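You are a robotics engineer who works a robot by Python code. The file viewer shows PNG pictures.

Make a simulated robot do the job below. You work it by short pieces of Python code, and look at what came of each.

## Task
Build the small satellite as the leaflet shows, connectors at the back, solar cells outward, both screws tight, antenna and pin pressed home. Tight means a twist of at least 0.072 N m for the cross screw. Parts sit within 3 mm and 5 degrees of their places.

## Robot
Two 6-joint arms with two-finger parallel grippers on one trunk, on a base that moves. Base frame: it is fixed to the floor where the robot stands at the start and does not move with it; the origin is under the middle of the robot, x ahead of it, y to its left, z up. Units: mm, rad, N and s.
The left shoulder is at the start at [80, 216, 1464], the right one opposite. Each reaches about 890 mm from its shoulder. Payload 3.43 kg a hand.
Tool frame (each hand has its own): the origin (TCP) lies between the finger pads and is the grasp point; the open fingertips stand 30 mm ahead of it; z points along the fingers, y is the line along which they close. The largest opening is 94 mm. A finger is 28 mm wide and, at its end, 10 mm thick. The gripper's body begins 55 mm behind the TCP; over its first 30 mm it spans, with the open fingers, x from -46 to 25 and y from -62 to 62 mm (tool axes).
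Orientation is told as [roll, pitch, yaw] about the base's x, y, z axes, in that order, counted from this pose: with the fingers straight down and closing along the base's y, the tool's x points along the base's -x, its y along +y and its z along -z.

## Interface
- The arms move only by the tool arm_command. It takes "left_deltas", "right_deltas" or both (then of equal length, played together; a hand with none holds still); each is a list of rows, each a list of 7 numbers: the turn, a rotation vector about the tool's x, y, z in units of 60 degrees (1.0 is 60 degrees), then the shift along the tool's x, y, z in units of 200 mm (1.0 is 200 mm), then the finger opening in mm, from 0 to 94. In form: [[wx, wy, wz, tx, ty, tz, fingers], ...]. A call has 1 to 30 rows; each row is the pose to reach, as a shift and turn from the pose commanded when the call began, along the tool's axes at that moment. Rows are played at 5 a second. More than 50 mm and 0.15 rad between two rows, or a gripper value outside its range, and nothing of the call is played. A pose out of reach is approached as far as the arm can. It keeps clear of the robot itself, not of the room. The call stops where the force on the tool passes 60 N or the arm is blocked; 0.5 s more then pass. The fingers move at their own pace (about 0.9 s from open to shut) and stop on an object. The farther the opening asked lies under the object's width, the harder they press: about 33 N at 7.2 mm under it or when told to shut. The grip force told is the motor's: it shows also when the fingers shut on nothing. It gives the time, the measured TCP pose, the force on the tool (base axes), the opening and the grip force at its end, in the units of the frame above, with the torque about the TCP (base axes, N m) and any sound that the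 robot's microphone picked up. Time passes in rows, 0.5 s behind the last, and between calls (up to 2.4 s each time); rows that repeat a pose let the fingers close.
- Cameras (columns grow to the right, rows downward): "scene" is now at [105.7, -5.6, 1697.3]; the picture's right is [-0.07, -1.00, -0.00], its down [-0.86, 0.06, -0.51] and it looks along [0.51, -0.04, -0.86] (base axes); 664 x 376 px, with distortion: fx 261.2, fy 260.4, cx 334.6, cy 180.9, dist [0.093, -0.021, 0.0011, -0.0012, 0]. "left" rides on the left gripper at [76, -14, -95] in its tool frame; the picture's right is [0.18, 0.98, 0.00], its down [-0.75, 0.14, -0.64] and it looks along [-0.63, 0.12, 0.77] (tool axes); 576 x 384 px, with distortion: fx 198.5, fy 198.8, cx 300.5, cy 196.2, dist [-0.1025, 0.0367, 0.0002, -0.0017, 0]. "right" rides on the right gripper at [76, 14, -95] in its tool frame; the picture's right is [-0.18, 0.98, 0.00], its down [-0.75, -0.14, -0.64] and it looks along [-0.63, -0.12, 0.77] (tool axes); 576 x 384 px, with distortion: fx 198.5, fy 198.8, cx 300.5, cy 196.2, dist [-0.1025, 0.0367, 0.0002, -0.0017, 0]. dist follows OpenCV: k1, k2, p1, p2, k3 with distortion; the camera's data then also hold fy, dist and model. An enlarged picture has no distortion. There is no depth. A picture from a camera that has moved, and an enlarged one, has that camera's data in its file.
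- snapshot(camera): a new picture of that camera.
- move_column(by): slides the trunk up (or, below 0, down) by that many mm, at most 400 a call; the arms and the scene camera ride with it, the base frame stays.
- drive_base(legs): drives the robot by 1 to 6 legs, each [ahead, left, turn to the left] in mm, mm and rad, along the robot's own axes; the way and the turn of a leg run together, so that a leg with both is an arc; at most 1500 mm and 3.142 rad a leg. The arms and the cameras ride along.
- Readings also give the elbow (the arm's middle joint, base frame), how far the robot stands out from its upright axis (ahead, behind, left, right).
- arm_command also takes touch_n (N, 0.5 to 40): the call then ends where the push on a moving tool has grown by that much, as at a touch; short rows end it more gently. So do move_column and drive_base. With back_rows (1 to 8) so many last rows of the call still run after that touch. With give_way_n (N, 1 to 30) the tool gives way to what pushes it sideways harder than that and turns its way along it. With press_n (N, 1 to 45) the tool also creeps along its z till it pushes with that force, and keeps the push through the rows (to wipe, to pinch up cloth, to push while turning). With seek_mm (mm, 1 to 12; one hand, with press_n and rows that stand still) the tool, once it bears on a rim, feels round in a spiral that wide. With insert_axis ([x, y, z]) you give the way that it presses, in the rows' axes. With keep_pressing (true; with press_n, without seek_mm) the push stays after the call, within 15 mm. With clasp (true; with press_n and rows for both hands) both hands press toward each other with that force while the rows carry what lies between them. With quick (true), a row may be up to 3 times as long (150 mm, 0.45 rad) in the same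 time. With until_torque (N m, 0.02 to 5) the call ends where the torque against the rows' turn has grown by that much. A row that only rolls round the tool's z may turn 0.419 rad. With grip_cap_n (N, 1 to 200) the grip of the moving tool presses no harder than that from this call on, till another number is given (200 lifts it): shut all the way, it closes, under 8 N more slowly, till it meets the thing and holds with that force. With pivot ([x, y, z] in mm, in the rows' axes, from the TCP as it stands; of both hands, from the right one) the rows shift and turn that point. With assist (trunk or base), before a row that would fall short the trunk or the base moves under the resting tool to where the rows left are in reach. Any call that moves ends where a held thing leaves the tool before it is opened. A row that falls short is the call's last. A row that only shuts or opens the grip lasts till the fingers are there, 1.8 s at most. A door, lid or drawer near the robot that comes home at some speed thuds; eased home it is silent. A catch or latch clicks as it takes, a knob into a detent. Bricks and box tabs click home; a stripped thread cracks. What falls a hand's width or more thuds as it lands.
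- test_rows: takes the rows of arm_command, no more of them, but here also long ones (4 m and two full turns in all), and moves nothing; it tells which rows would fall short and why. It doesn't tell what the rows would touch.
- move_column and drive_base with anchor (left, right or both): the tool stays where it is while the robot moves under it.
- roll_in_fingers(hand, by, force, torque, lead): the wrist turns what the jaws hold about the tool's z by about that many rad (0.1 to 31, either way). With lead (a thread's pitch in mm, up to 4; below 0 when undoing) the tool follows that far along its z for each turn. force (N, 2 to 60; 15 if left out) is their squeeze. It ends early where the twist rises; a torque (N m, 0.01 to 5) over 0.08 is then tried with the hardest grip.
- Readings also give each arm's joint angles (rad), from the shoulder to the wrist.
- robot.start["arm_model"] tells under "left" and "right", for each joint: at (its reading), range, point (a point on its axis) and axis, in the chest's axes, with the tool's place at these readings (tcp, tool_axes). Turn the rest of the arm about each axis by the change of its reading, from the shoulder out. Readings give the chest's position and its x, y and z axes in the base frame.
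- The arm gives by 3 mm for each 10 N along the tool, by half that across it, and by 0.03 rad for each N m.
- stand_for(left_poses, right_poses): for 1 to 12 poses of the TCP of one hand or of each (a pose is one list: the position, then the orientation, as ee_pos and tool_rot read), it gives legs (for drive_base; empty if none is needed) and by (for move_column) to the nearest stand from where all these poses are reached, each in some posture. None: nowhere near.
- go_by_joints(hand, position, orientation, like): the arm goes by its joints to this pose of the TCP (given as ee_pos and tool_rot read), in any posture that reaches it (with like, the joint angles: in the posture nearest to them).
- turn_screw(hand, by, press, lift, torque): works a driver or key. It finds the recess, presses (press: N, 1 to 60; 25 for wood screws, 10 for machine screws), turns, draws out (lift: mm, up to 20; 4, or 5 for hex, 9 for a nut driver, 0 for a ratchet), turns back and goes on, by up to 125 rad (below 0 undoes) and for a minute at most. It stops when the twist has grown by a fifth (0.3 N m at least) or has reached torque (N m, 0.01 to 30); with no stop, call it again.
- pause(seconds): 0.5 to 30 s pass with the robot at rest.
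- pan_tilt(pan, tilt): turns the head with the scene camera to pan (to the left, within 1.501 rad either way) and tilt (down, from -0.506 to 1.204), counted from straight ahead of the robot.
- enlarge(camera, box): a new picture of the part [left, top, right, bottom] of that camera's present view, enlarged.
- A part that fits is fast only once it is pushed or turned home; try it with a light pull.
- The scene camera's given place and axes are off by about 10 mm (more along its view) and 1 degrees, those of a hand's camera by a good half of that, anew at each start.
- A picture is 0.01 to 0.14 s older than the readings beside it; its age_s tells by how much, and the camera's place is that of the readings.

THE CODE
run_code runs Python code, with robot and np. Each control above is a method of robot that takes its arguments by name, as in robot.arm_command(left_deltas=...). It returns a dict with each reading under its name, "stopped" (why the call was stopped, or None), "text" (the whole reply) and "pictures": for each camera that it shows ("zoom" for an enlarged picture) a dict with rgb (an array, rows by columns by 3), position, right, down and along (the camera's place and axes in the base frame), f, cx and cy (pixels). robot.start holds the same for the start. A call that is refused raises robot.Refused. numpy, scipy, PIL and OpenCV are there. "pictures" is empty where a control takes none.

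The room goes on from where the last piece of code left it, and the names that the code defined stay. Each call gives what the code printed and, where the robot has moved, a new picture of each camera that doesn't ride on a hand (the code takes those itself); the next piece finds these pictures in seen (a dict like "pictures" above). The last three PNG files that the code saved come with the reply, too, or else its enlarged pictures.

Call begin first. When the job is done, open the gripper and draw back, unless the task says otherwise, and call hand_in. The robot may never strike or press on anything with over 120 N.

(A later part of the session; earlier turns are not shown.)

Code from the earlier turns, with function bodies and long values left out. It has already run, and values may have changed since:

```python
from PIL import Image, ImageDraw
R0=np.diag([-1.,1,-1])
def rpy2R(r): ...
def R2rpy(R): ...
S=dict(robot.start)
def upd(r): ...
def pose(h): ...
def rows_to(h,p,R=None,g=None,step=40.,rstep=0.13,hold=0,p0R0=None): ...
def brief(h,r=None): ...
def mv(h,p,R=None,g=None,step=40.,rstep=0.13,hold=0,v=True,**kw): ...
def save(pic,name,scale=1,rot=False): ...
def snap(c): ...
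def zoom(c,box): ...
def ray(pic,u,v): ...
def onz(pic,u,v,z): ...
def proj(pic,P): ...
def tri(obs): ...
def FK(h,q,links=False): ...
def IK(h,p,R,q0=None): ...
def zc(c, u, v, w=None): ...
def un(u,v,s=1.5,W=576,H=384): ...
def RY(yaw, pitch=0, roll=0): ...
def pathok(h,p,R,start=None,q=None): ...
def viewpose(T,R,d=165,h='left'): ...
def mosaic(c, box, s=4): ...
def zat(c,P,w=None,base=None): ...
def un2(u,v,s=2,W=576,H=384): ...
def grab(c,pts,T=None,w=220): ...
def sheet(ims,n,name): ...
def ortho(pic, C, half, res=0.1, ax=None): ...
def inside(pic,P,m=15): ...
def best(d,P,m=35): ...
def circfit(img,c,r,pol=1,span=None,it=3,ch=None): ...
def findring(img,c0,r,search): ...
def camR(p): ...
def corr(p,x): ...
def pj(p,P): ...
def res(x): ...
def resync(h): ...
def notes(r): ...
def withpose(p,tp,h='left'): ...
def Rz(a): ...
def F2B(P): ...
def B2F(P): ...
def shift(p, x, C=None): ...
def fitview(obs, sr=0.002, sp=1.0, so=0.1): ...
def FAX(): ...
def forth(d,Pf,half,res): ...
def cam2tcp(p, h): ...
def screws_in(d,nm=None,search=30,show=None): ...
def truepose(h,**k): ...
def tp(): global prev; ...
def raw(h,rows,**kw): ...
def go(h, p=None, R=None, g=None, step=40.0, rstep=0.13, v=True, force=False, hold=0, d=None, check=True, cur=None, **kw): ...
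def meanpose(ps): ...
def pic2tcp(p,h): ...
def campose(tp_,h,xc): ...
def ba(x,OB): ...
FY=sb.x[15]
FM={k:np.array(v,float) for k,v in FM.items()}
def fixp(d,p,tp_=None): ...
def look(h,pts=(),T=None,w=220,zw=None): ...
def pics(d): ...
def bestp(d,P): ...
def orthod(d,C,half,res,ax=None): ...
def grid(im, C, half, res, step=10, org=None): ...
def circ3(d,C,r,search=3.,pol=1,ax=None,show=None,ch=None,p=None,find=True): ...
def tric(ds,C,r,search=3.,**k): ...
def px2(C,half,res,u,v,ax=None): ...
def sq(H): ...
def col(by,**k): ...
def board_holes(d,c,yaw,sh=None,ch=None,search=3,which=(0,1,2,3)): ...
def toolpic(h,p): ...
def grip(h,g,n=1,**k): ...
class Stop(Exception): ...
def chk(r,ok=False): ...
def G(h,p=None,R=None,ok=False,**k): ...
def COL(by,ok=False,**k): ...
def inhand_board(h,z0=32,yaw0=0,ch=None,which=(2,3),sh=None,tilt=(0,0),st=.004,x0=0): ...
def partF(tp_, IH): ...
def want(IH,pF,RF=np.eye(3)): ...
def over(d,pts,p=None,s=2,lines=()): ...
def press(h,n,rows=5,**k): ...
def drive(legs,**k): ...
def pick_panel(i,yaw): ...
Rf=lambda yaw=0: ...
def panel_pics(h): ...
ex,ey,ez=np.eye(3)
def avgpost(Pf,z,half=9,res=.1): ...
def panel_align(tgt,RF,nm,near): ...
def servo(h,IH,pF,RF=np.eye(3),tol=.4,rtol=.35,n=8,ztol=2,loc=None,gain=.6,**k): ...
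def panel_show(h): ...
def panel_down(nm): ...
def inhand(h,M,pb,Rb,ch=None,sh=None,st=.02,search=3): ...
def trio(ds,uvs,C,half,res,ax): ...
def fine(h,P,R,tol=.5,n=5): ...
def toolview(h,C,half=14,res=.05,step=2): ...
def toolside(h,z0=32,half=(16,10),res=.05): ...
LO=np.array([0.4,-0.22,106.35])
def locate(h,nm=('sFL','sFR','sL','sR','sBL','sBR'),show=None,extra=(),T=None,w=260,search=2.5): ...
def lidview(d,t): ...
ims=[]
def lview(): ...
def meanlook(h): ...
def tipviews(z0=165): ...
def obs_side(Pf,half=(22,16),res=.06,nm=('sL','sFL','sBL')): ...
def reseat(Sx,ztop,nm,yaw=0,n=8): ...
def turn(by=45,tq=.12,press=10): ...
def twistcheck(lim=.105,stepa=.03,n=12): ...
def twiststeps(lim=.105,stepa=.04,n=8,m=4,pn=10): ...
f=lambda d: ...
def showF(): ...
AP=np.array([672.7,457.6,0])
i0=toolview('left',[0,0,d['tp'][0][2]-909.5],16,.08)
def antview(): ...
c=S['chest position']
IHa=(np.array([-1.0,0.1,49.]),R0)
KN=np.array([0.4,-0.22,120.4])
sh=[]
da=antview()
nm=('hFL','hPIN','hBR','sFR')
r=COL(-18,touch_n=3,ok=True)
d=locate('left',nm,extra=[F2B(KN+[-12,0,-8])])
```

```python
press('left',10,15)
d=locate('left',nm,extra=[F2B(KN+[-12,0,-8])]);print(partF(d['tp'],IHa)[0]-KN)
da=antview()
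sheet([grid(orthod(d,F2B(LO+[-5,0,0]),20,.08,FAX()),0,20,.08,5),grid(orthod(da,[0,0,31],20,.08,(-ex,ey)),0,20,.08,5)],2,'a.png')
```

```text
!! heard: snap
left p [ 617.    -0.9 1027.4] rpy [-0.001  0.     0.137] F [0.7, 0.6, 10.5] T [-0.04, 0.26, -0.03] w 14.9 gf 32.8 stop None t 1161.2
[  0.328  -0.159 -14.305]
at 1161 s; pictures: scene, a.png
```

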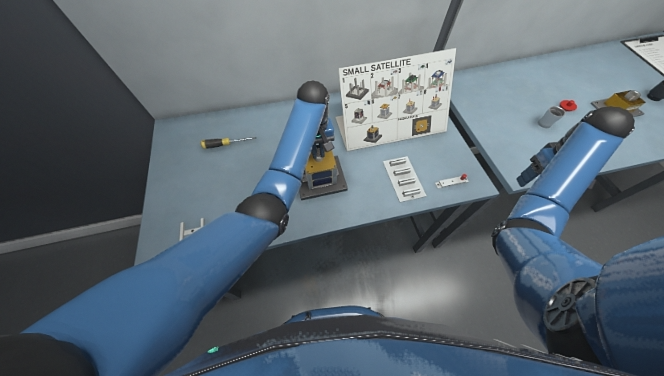

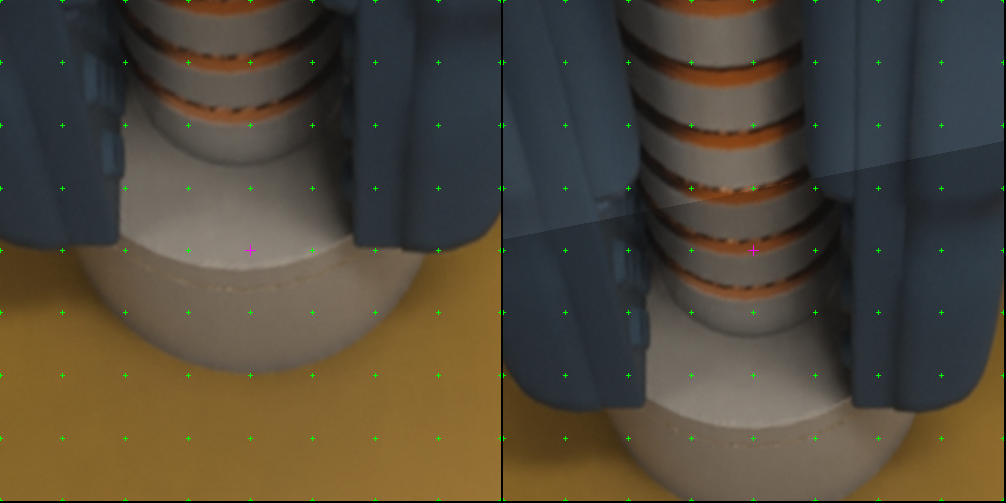

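```python
press('left',3,5)
r=raw('left',[[0,0,0,0,0,-a] for a in (.5,1,1.5,2,2,2)],touch_n=5);brief('left')
d=locate('left',nm);print(partF(d['tp'],IHa)[0]-KN)
press('left',14,8)
d=locate('left',nm);print(partF(d['tp'],IHa)[0]-KN)
press('left',1.5,6)
grip('left',32,2)
G('left',d=[0,0,60],step=10,touch_n=3)
d=look('left',[],F2B([0,0,120]),200);save(d['wide'],'a.png',1.3,True)
```

```text
left p [ 617.    -0.9 1027.4] rpy [-0.001  0.     0.137] F [2.3, -0.4, 3.4] T [-0.05, 0.08, 0.04] w 14.9 gf 32.7 stop None t 1162.4
left p [ 617.1   -0.9 1027.4] rpy [-0.001  0.002  0.138] F [-0.1, -0.5, -1.8] T [-0.06, 0.09, 0.02] w 14.9 gf 33.1 stop None t 1163.8
[  0.342  -0.155 -14.288]
left p [ 617.1   -0.9 1027.4] rpy [-0.001  0.001  0.138] F [-2.5, 3.1, 12.6] T [0.01, 0.26, -0.01] w 14.9 gf 33.4 stop None t 1165.6
[  0.35   -0.181 -14.281]
left p [ 617.1   -0.9 1027.4] rpy [-0.001  0.002  0.138] F [-0.9, 0.4, 0.5] T [-0.04, 0.06, 0.0] w 14.9 gf 33.1 stop None t 1167.0
left p [ 614.5   -0.5 1027.4] rpy [0.    0.002 0.138] F [-0.4, -1.0, -0.4] T [0.01, 0.02, 0.03] w 31.8 gf 0.1 stop None t 1168.0
left p [ 617.     0.4 1087.7] rpy [-0.001  0.001  0.138] F [-0.6, 0.0, -1.4] T [0.0, 0.0, -0.01] w 31.8 gf 0.0 stop None t 1170.9
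at 1171 s; pictures: scene, a.png
```

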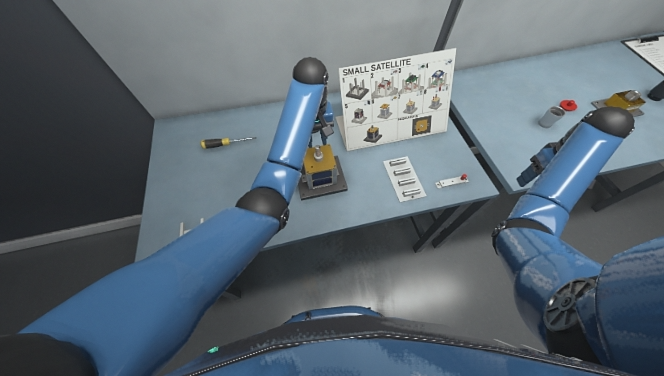

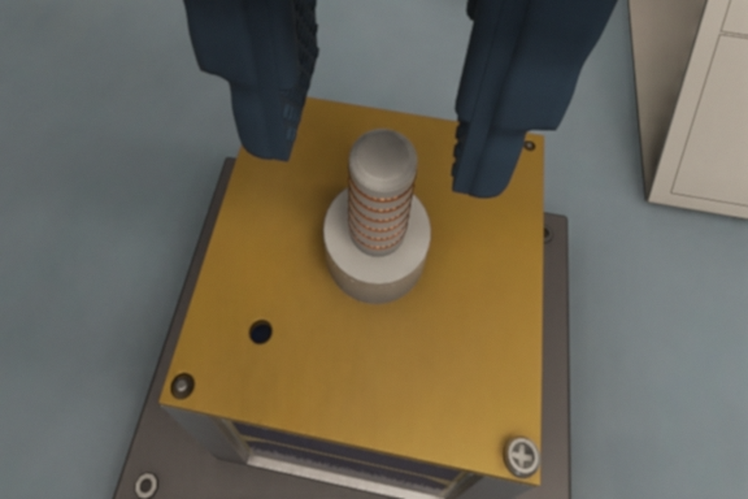

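```python
G('left',[630,250,1090],Rf(),v=False,step=25)
G('left',[600,420,1090],Rf(),v=False)
PN=np.array([559.5,-508.7,872.]);VN=[]
G('right',[520,-540,1010],RY(8),v=False,g=60)
for v in [(8,-40,0),(8,0,0),(-82,0,0),(-82,-35,0)]:
    R=RY(*v);p=viewpose(PN,R,90,'right');print(p,pathok('right',p,R))
    G('right',p,R,v=False);VN.append(look('right',[PN]))
ims=[]
for d in (VN[0],VN[3]):
    c=fixp(d,d['base'])['position'];v=PN-c;v[2]=0;v/=np.linalg.norm(v);print(v)
    ims.append(grid(orthod(d,PN,(20,12),.06,(np.array([0,0,1.]),np.cross([0,0,1.],v))),0,(20,12),.06,2))
sheet(ims,2,'a.png')
sh=[];print(tric(VN[1:3],np.r_[PN[:2],884.6],6.,3,pol=0,find=False,show=sh))
sheet([grid(orthod(d,np.r_[PN[:2],884.6],14,.06,FAX()),0,14,.06,2) for d in VN[1:3]],2,'b.png')
```

```text
Traceback (most recent call last):
  File "code122", line 2, in <module>
    G('left',[630,250,1090],Rf(),v=False,step=25)
    ~^^^^^^^^^^^^^^^^^^^^^^^^^^^^^^^^^^^^^^^^^^^^
  File "code33", line 7, in G
    def G(h,p=None,R=None,ok=False,**k): return chk(_go(h,p,R,**k),ok)
                                                    ~~~^^^^^^^^^^^
  File "code22", line 11, in go
    if e>2 and not force: raise RuntimeError(f'path not ok {e} {q}')
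                          ^^^^^^^^^^^^^^^^^^^^^^^^^^^^^^^^^^^^^^^^^^
RuntimeError: path not ok 5.1 [ 0.071  0.649  0.     1.363  0.    -2.007  0.077]
at 1171 s; pictures: none, as the robot has not moved
```

```python
G('left',[665,130,1088],Rf(),v=False,step=25)
G('left',[650,420,1088],Rf(),v=False)
PN=np.array([559.5,-508.7,872.]);VN=[]
G('right',[520,-540,1010],RY(8),v=False,g=60)
for v in [(8,-40,0),(8,0,0),(-82,0,0),(-82,-35,0)]:
    R=RY(*v);p=viewpose(PN,R,90,'right');print(p,pathok('right',p,R))
    G('right',p,R,v=False);VN.append(look('right',[PN]))
ims=[]
for d in (VN[0],VN[3]):
    c=fixp(d,d['base'])['position'];v=PN-c;v[2]=0;v/=np.linalg.norm(v);print(v)
    ims.append(grid(orthod(d,PN,(20,12),.06,(np.array([0,0,1.]),np.cross([0,0,1.],v))),0,(20,12),.06,2))
sheet(ims,2,'a.png')
sheet([grid(orthod(d,np.r_[PN[:2],884.6],14,.06,FAX()),0,14,.06,2) for d in VN[1:3]],2,'b.png')
```

```text
[ 489.657 -515.486  930.659] (0, array([ 0.84 ,  0.186,  0.   ,  1.438,  0.599, -1.25 , -1.067]))
[ 543.238 -507.956  962.   ] (0, array([ 0.553,  0.576,  0.   ,  1.091, -0.   , -1.667, -0.697]))
[ 560.244 -492.438  962.   ] (0, array([ 0.517,  0.598,  0.   ,  1.055,  0.   , -1.652,  0.91 ]))
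[ 553.462 -444.184  936.546] (0, array([ 0.234,  0.329,  0.   ,  1.292, -0.572, -1.399,  1.229]))
[0.998 0.06  0.   ]
[ 0.051 -0.999  0.   ]
at 1184 s; pictures: scene, a.png, b.png
```

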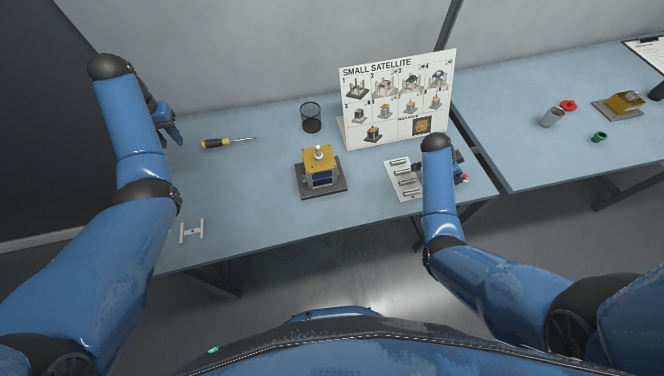

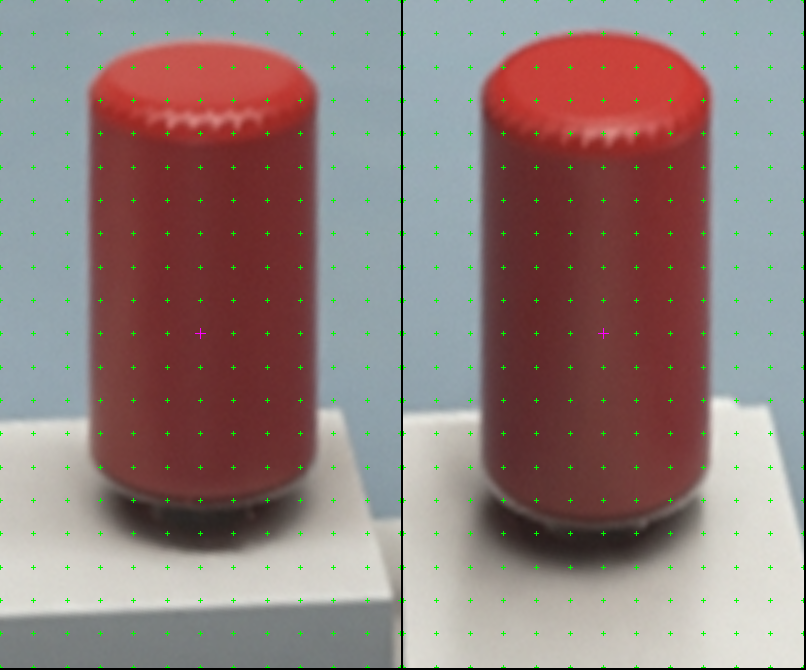

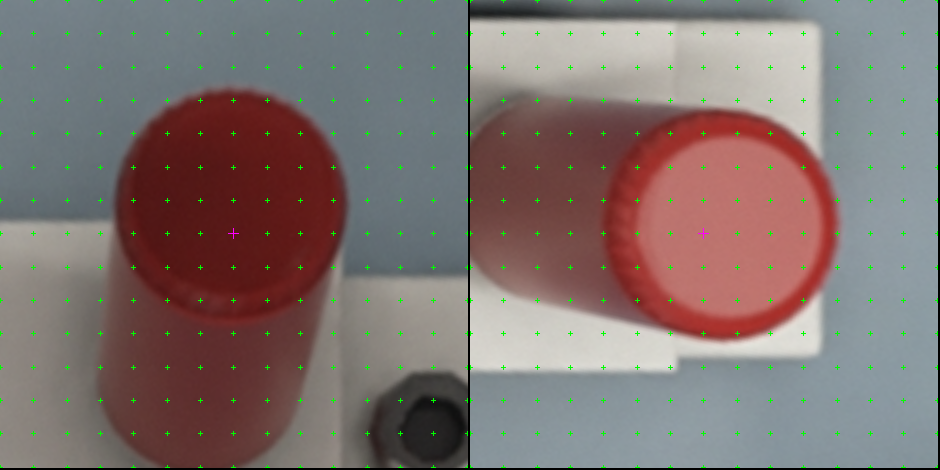

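```python
PP=np.array([559.9,-508.8,0]);Rg=Rf(-90)
G('right',PP+[0,0,975],Rg,v=False,g=24)
COL(-30)
d=fine('right',PP+[0,0,923],Rg,tol=.5,n=7)
dz=d['tp'][0][2]-887.2;i0=toolview('right',[0,0,dz],12,.06)
COL(-(dz-11),touch_n=3)
grip('right',0,3,grip_cap_n=200)
COL(25,touch_n=12);brief('right')
sheet([i0,toolview('right',[0,0,11],12,.06),toolview('right',[0,0,35],12,.06)],3,'a.png')
```

```text
chest [1.7, -1.7, 1429.4] L [649.5, 418.2, 1057.5] R [559.7, -511.0, 944.5] None
6 [-0.68  0.55  0.32] [ 0.04 -0.22  0.11]
chest [0.9, -2.5, 1402.2] L [648.4, 417.5, 1033.0] R [558.7, -510.5, 898.3] None
right p [ 560.7 -508.8  898.2] rpy [ 0.006  0.    -1.426] F [1.7, 0.2, 0.8] T [0.03, -0.02, -0.02] w 12.6 gf 33.3 stop None t 1194.1
chest [1.8, -1.4, 1424.1] L [650.0, 417.4, 1057.9] R [559.1, -509.7, 923.5] None
right p [ 559.1 -509.7  923.5] rpy [ 0.004  0.    -1.426] F [0.7, -0.2, 0.2] T [-0.02, -0.02, 0.01] w 12.6 gf 33.4 stop None t 1196.3
at 1196 s; pictures: scene, a.png
```

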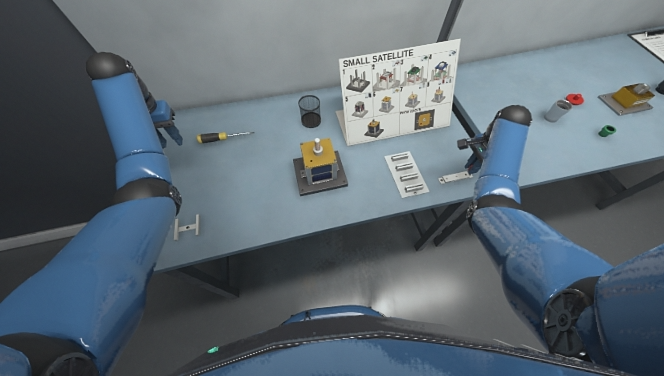

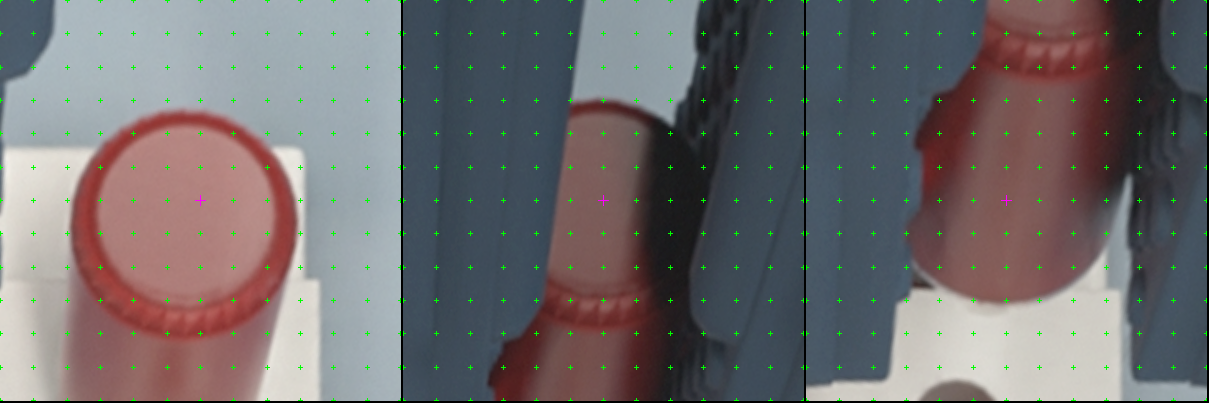

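```python
COL(1480-S['chest position'][2])
IHn=(np.array([0,0.15,44.]),R0);RF=Rz(-np.pi/4);HPn=FM['hPIN']
G('right',[560,-500,1045],Rg,step=25,v=False)
G('right',[570,-250,1045],Rf(-45),step=25,v=False)
G('right',*want(IHn,np.array([-72,-60,128.]),RF),step=25,v=False)
G('right',*want(IHn,np.array([-65,35,128.]),RF),step=20,v=False)
G('right',*want(IHn,HPn+[0,0,20],RF),step=10,touch_n=3)
sh=[];nm=('hPIN','hFL','sFL','sL','sFR','sBL');d=locate('right',nm,show=sh,T=F2B(HPn),w=260);print(d['used'],d['err'],partF(d['tp'],IHn)[0]-HPn)
sheet(sh,6,'a.png');save(d['wide'],'b.png',1.6,True);print(S['right_joint angles'])
```

```text
chest [0.8, -2.0, 1481.5] L [650.3, 417.8, 1112.3] R [558.4, -510.2, 977.4] None
right p [ 584.8   21.2 1042.7] rpy [-0.003 -0.003 -0.641] F [-0.1, 0.0, 0.4] T [0.03, 0.0, 0.03] w 12.6 gf 32.8 stop None t 1206.6
['hPIN', 'hFL', 'sFL', 'sFR', 'sBL'] 0.04 [-1.082 -1.584 20.796]
[-0.449, 0.623, 0.0, 1.185, -0.005, -1.81, 1.082]
at 1207 s; pictures: scene, a.png, b.png
```

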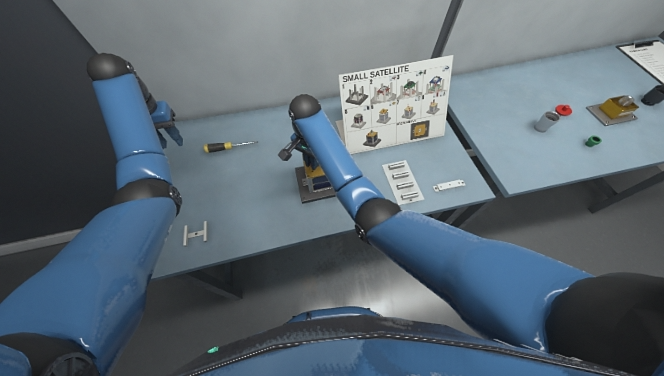

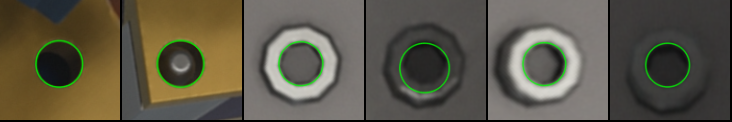

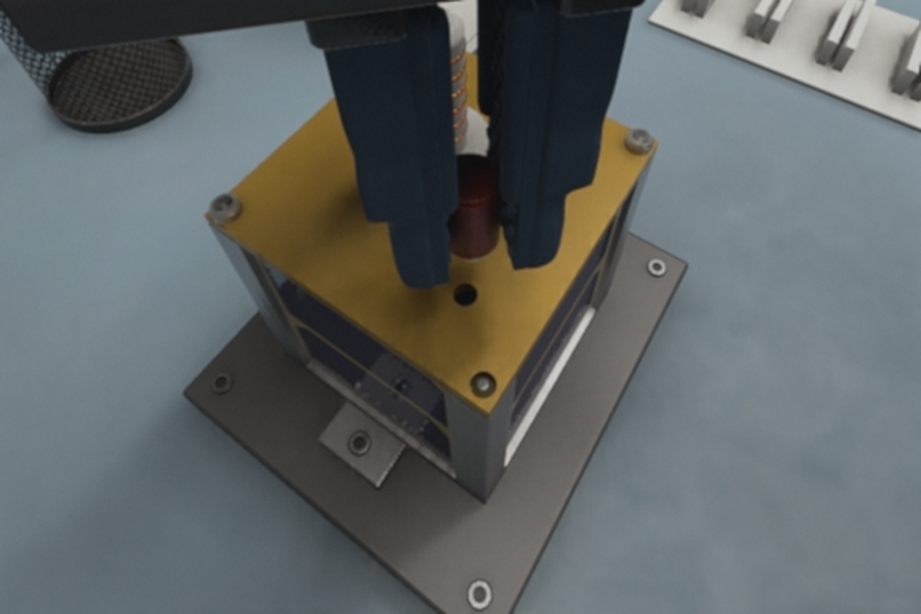

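```python
nm=('hFL','sFL','sFR','sBL')
d=servo('right',IHn,HPn+[0,0,10],RF,nm=nm,n=3,tol=.8,rtol=.4)
d=servo('right',IHn,HPn+[0,0,3.2],RF,nm=nm,n=20,tol=.3,rtol=.5,ztol=1.3,extra=[F2B(HPn)])
i0=lidview(d,HPn);e=partF(d['tp'],IHn)[0]-HPn
if max(abs(e[:2]))<.4:
    r=COL(-14,touch_n=2.5,ok=True);brief('right')
    d=locate('right',nm,extra=[F2B(HPn)]);print(partF(d['tp'],IHn)[0]-HPn)
sheet([i0,lidview(d,HPn)],2,'a.png')
```

```text
3 err [-0.7   1.14  0.09] [0.07 0.04 0.09] ['hFL', 'sFL', 'sFR', 'sBL'] 0.04
17 err [-0.06  0.23 -0.54] [0.13 0.04 0.09] ['hFL', 'sFL', 'sFR', 'sBL'] 0.04
  !! heard: snap
  !! stopped: the force on the tool changed by as much as was asked; the commanded pose is now the measured one
chest [1.5, -3.1, 1469.4] L [649.3, 419.7, 1101.9] R [585.9, 22.9, 1011.4] the force on the tool changed by as much as was asked; the commanded pose is now the measured one
right p [ 585.9   22.9 1011.4] rpy [ 0.     0.001 -0.641] F [-0.5, 0.1, 0.6] T [-0.07, -0.01, 0.02] w 12.6 gf 33.0 stop the force on the tool changed by as much as was asked; the commanded pose is now the measured one t 1219.8
[-0.176  0.04  -9.511]
at 1220 s; pictures: scene, a.png
```

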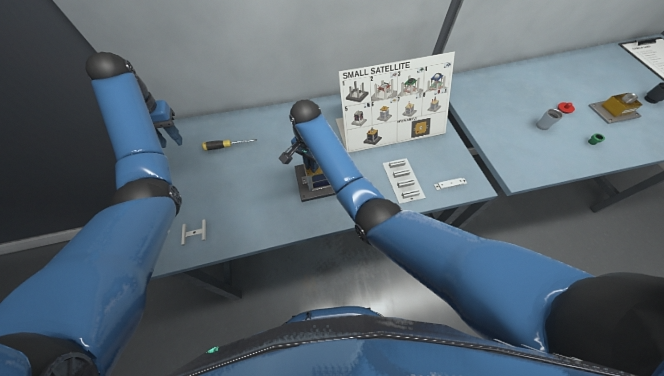

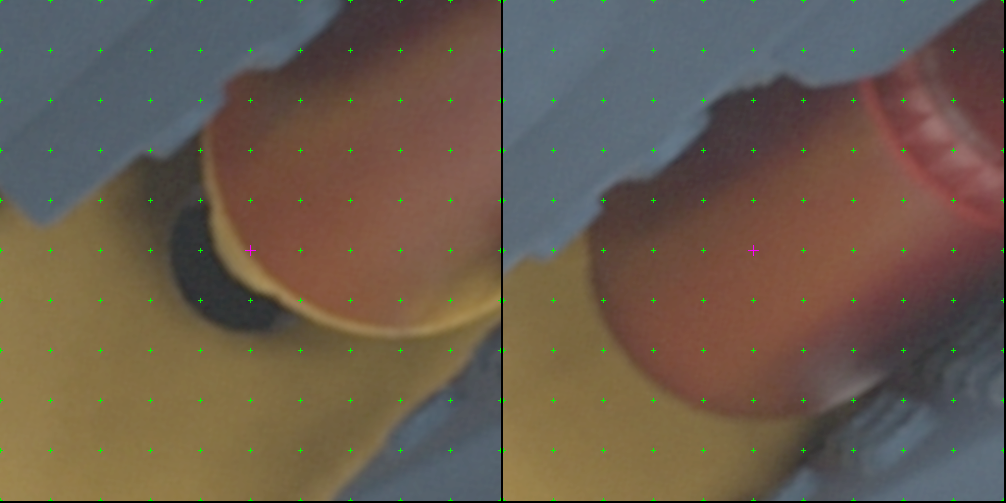

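```python
press('right',10,8)
d=locate('right',nm);print(partF(d['tp'],IHn)[0]-HPn)
press('right',2,6)
r=raw('right',[[0,0,0,0,0,-a] for a in (.4,.8,1.2,1.2,1.2)],touch_n=4);brief('right')
d=locate('right',nm);print(partF(d['tp'],IHn)[0]-HPn)
press('right',8,6);press('right',1.5,6)
d=locate('right',nm);print(partF(d['tp'],IHn)[0]-HPn)
grip('right',24,2)
COL(30,touch_n=3)
G('right',d=Rz(FY)@[-25,25,15],step=10,touch_n=3)
d=look('right',[],F2B([0,0,110]),260);save(d['wide'],'a.png',1.5,True)
```

```text
right p [ 585.8   22.9 1011.4] rpy [ 0.001 -0.001 -0.641] F [-2.0, -1.4, 10.4] T [-0.12, 0.1, 0.01] w 12.6 gf 33.3 stop None t 1221.5
[-0.117  0.058 -9.512]
right p [ 585.8   22.9 1011.4] rpy [ 0.001 -0.001 -0.641] F [-0.3, -0.6, 2.2] T [-0.04, -0.03, 0.01] w 12.6 gf 33.2 stop None t 1223.0
right p [ 585.9   22.9 1011.4] rpy [ 0.001 -0.001 -0.641] F [1.3, -0.6, -1.1] T [-0.03, -0.06, 0.0] w 12.6 gf 32.9 stop None t 1224.2
[-0.141  0.087 -9.528]
right p [ 585.8   23.  1011.4] rpy [ 0.002 -0.001 -0.642] F [-0.6, -2.7, 8.6] T [-0.07, 0.0, -0.01] w 12.6 gf 33.1 stop None t 1225.5
right p [ 585.8   22.9 1011.4] rpy [ 0.002 -0.001 -0.642] F [2.1, -1.1, 1.3] T [-0.08, -0.09, 0.0] w 12.6 gf 32.5 stop None t 1227.0
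[-0.111  0.05  -9.518]
right p [ 585.1   23.1 1009.9] rpy [ 0.002  0.001 -0.642] F [-0.6, -1.0, 0.3] T [-0.02, 0.0, 0.01] w 23.3 gf 0.1 stop None t 1227.8
chest [1.5, -1.5, 1499.9] L [651.4, 418.7, 1130.4] R [584.9, 23.2, 1041.1] None
right p [ 556.4   44.8 1056. ] rpy [ 0.002 -0.001 -0.642] F [0.8, -0.9, -0.8] T [0.0, -0.01, -0.02] w 23.3 gf 0.0 stop None t 1232.4
at 1232 s; pictures: scene, a.png
```

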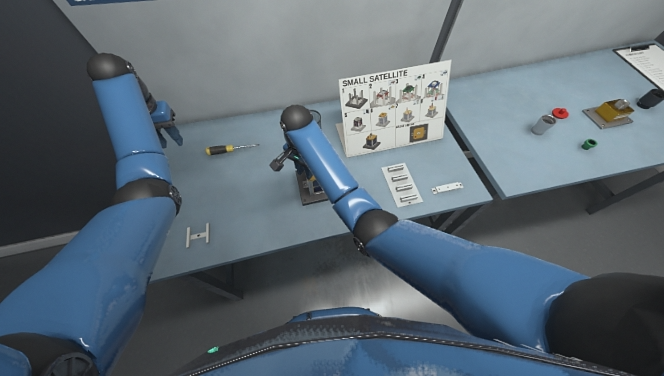

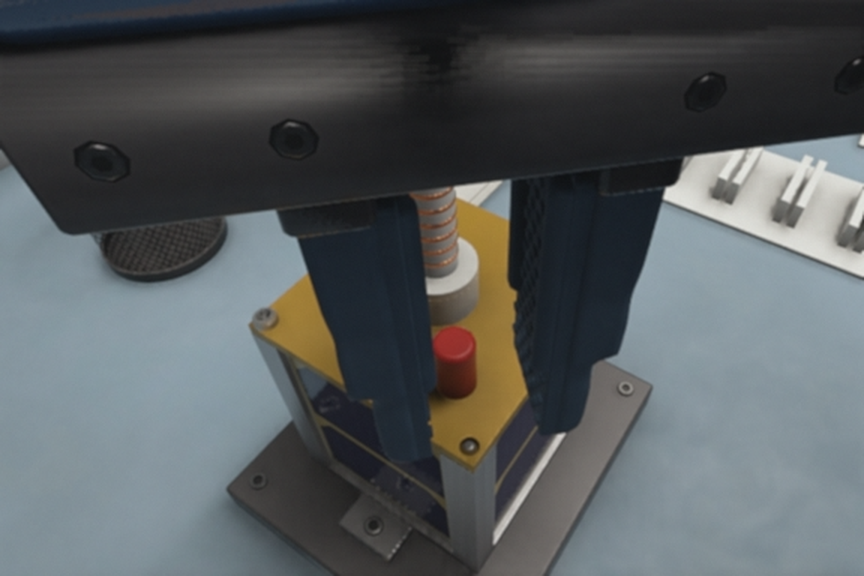

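```python
G('right',np.r_[F2B([-95,40,0])[:2],1056],Rf(-45),v=False,step=20)
R=RY(np.degrees(FY),-55);p=viewpose(F2B([0,0,100]),R,175,'right');print(p)
G('right',p,R,v=False,g=90)
ims=[look('right',[],F2B([0,0,95]),200)['wide']['rgb'][::-1,::-1]]
G('right',[520,-200,1070],RY(40,-30),v=False)
R=RY(np.degrees(FY)+95,-40);p=viewpose(F2B([0,0,90]),R,200,'right');print(p,pathok('right',p,R))
G('right',p,R,v=False)
ims.append(look('right',[],F2B([0,0,85]),200)['wide']['rgb'][::-1,::-1])
G('right',[600,-330,1080],RY(30,-10),v=False)
G('right',[470,-590,1080],RY(0),v=False)
COL(1440-S['chest position'][2])
R=RY(np.degrees(FY)-125,-25);p=viewpose(F2B([20,0,80]),R,210,'left');print(p,pathok('left',[700,250,1070],RY(-60,-10)))
sheet(ims,2,'a.png')
```

```text
[ 465.539  -19.135 1059.565]
[ 646.232 -138.035 1105.22 ] (0, array([ 0.077,  0.767,  0.   ,  0.913,  0.691, -1.854, -1.743]))
chest [1.6, -1.7, 1442.3] L [649.5, 419.5, 1071.7] R [469.1, -590.3, 1023.1] None
[ 680.548   96.127 1135.859] (0, array([ 0.116,  0.811,  0.   ,  1.04 ,  0.163, -1.778, -1.119]))
at 1247 s; pictures: scene, a.png
```

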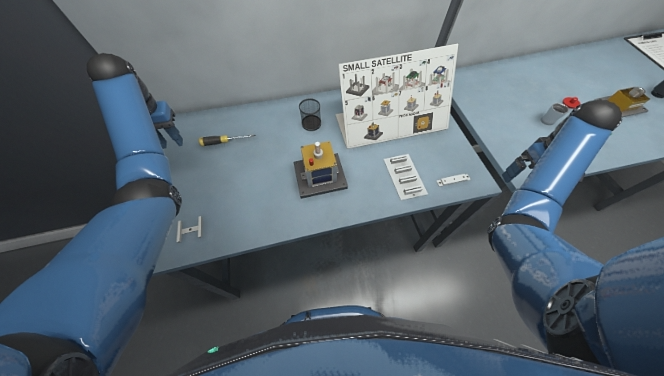

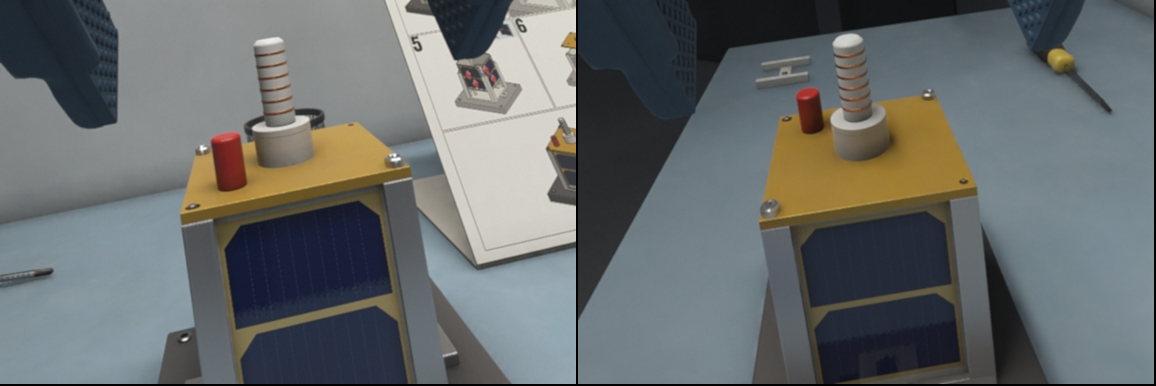

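```python
COL(1490-S['chest position'][2])
G('left',[690,270,1125],RY(-60,-10),v=False,g=94)
R=RY(np.degrees(FY)-135,-25);p=viewpose(F2B([20,0,80]),R,215,'left');print(p,pathok('left',p,R))
G('left',p,R,v=False)
save(look('left',[],F2B([0,0,85]),170)['wide'],'a.png',1.5,True)
G('left',[690,270,1125],RY(-60,-10),v=False)
G('left',[560,540,1110],RY(0),v=False)
grip('right',94);grip('left',94)
upd(robot.pause(seconds=2))
save(zoom('scene',[150,90,490,282]),'b.png',2)
```

```text
chest [2.1, -1.7, 1486.4] L [649.3, 417.1, 1118.7] R [470.0, -591.0, 1070.9] None
[ 697.39    88.788 1140.39 ] (8.4, array([-0.079,  1.102,  0.   ,  0.5  ,  0.378, -1.81 , -2.075]))
Traceback (most recent call last):
  File "code129", line 5, in <module>
    G('left',p,R,v=False)
    ~^^^^^^^^^^^^^^^^^^^^
  File "code33", line 7, in G
    def G(h,p=None,R=None,ok=False,**k): return chk(_go(h,p,R,**k),ok)
                                                    ~~~^^^^^^^^^^^
  File "code22", line 11, in go
    if e>2 and not force: raise RuntimeError(f'path not ok {e} {q}')
                          ^^^^^^^^^^^^^^^^^^^^^^^^^^^^^^^^^^^^^^^^^^
RuntimeError: path not ok 8.4 [-0.079  1.102  0.     0.5    0.378 -1.81  -2.075]
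at 1250 s; pictures: scene
```

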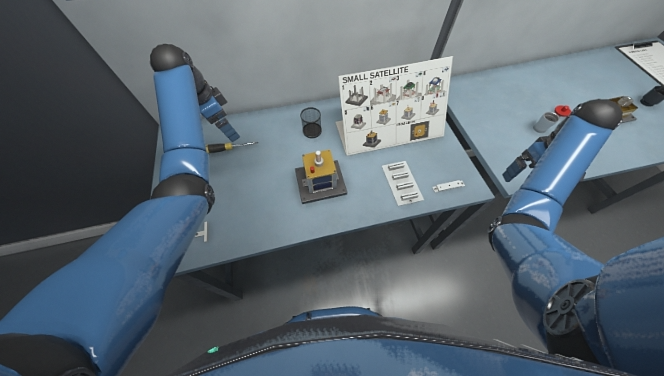

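```python
R=RY(np.degrees(FY)-135,-20);p=np.array([680,90,1135.]);print(pathok('left',p,R))
G('left',p,R,v=False)
save(look('left',[],F2B([0,0,85]),190)['wide'],'a.png',1.5,True)
G('left',[690,270,1125],RY(-60,-10),v=False)
G('left',[560,540,1105],RY(0),v=False)
grip('right',94);grip('left',94)
upd(robot.pause(seconds=2))
save(zoom('scene',[170,95,470,265]),'b.png',2)
```

```text
(0, array([-0.101,  0.988,  0.   ,  0.73 ,  0.315, -1.886, -2.034]))
right p [ 468.5 -589.5 1071.7] rpy [0.002 0.006 0.002] F [0.4, 0.7, -0.7] T [-0.04, 0.02, -0.01] w 93.9 gf 0.1 stop None t 1259.7
left p [ 559.7  540.8 1103.8] rpy [ 0.006 -0.004  0.004] F [0.7, 0.1, 0.6] T [0.02, 0.02, 0.01] w 93.6 gf 0.1 stop None t 1260.0
at 1262 s; pictures: scene, a.png, b.png
```

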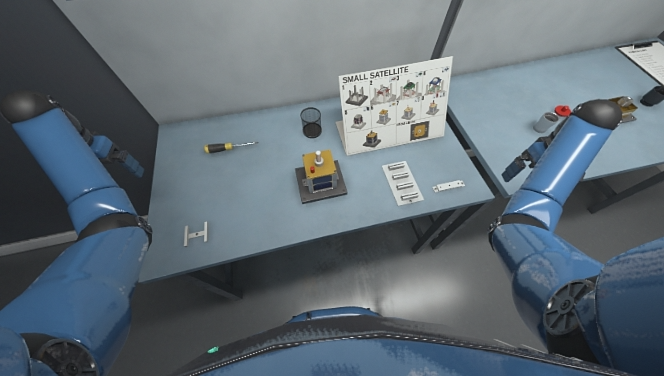

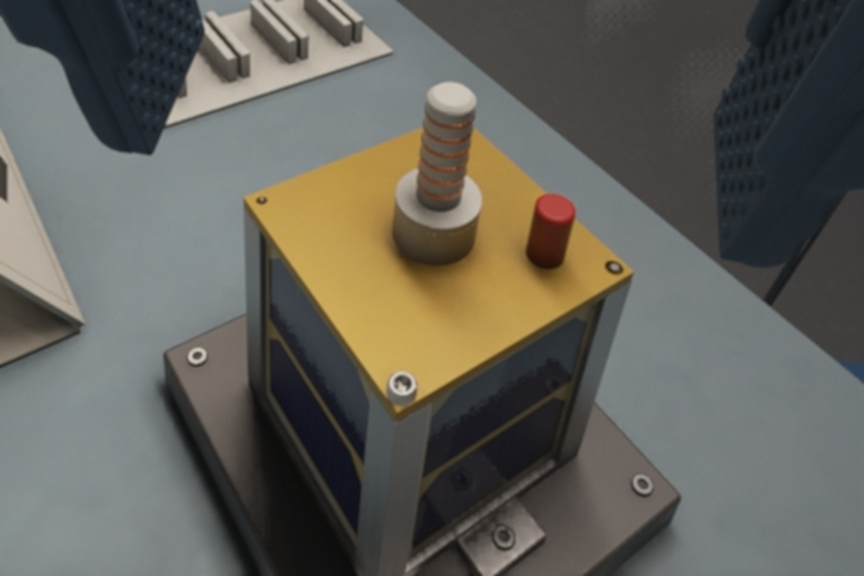

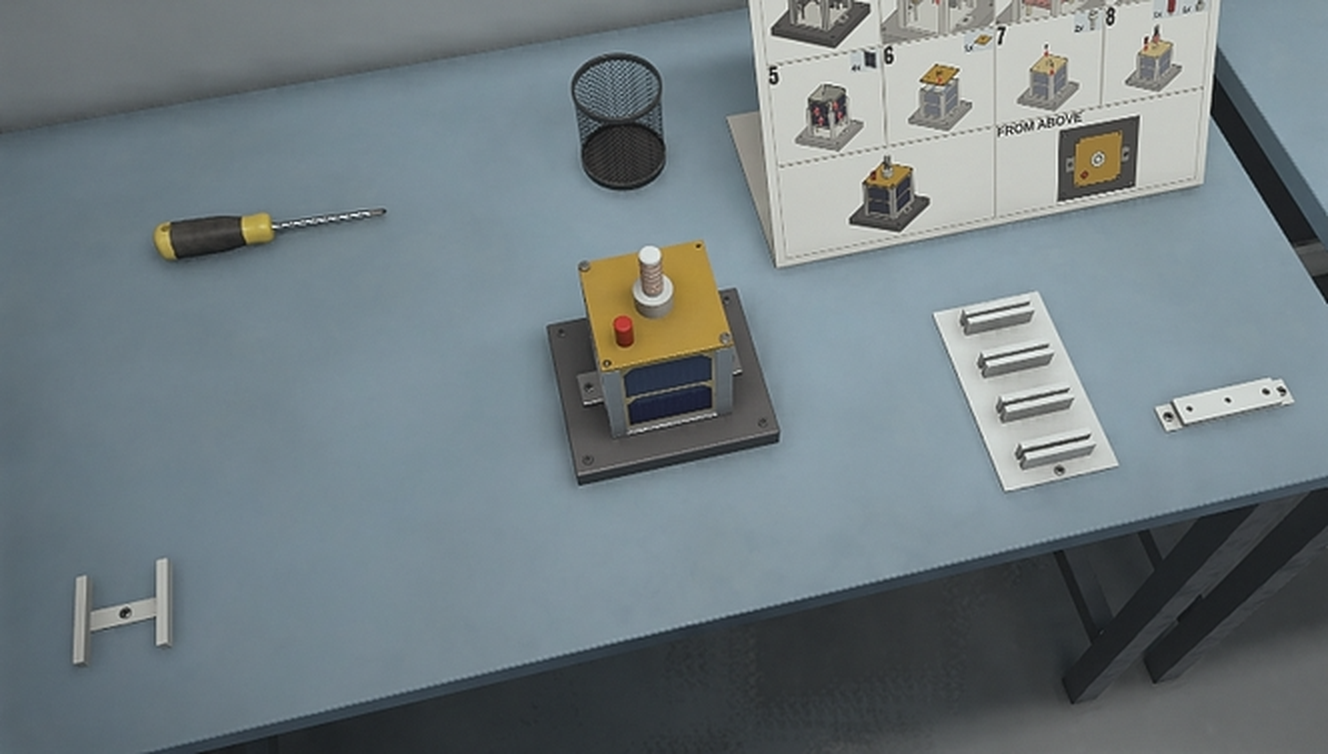

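Request:
hand_in()

```text
Handed in.
```

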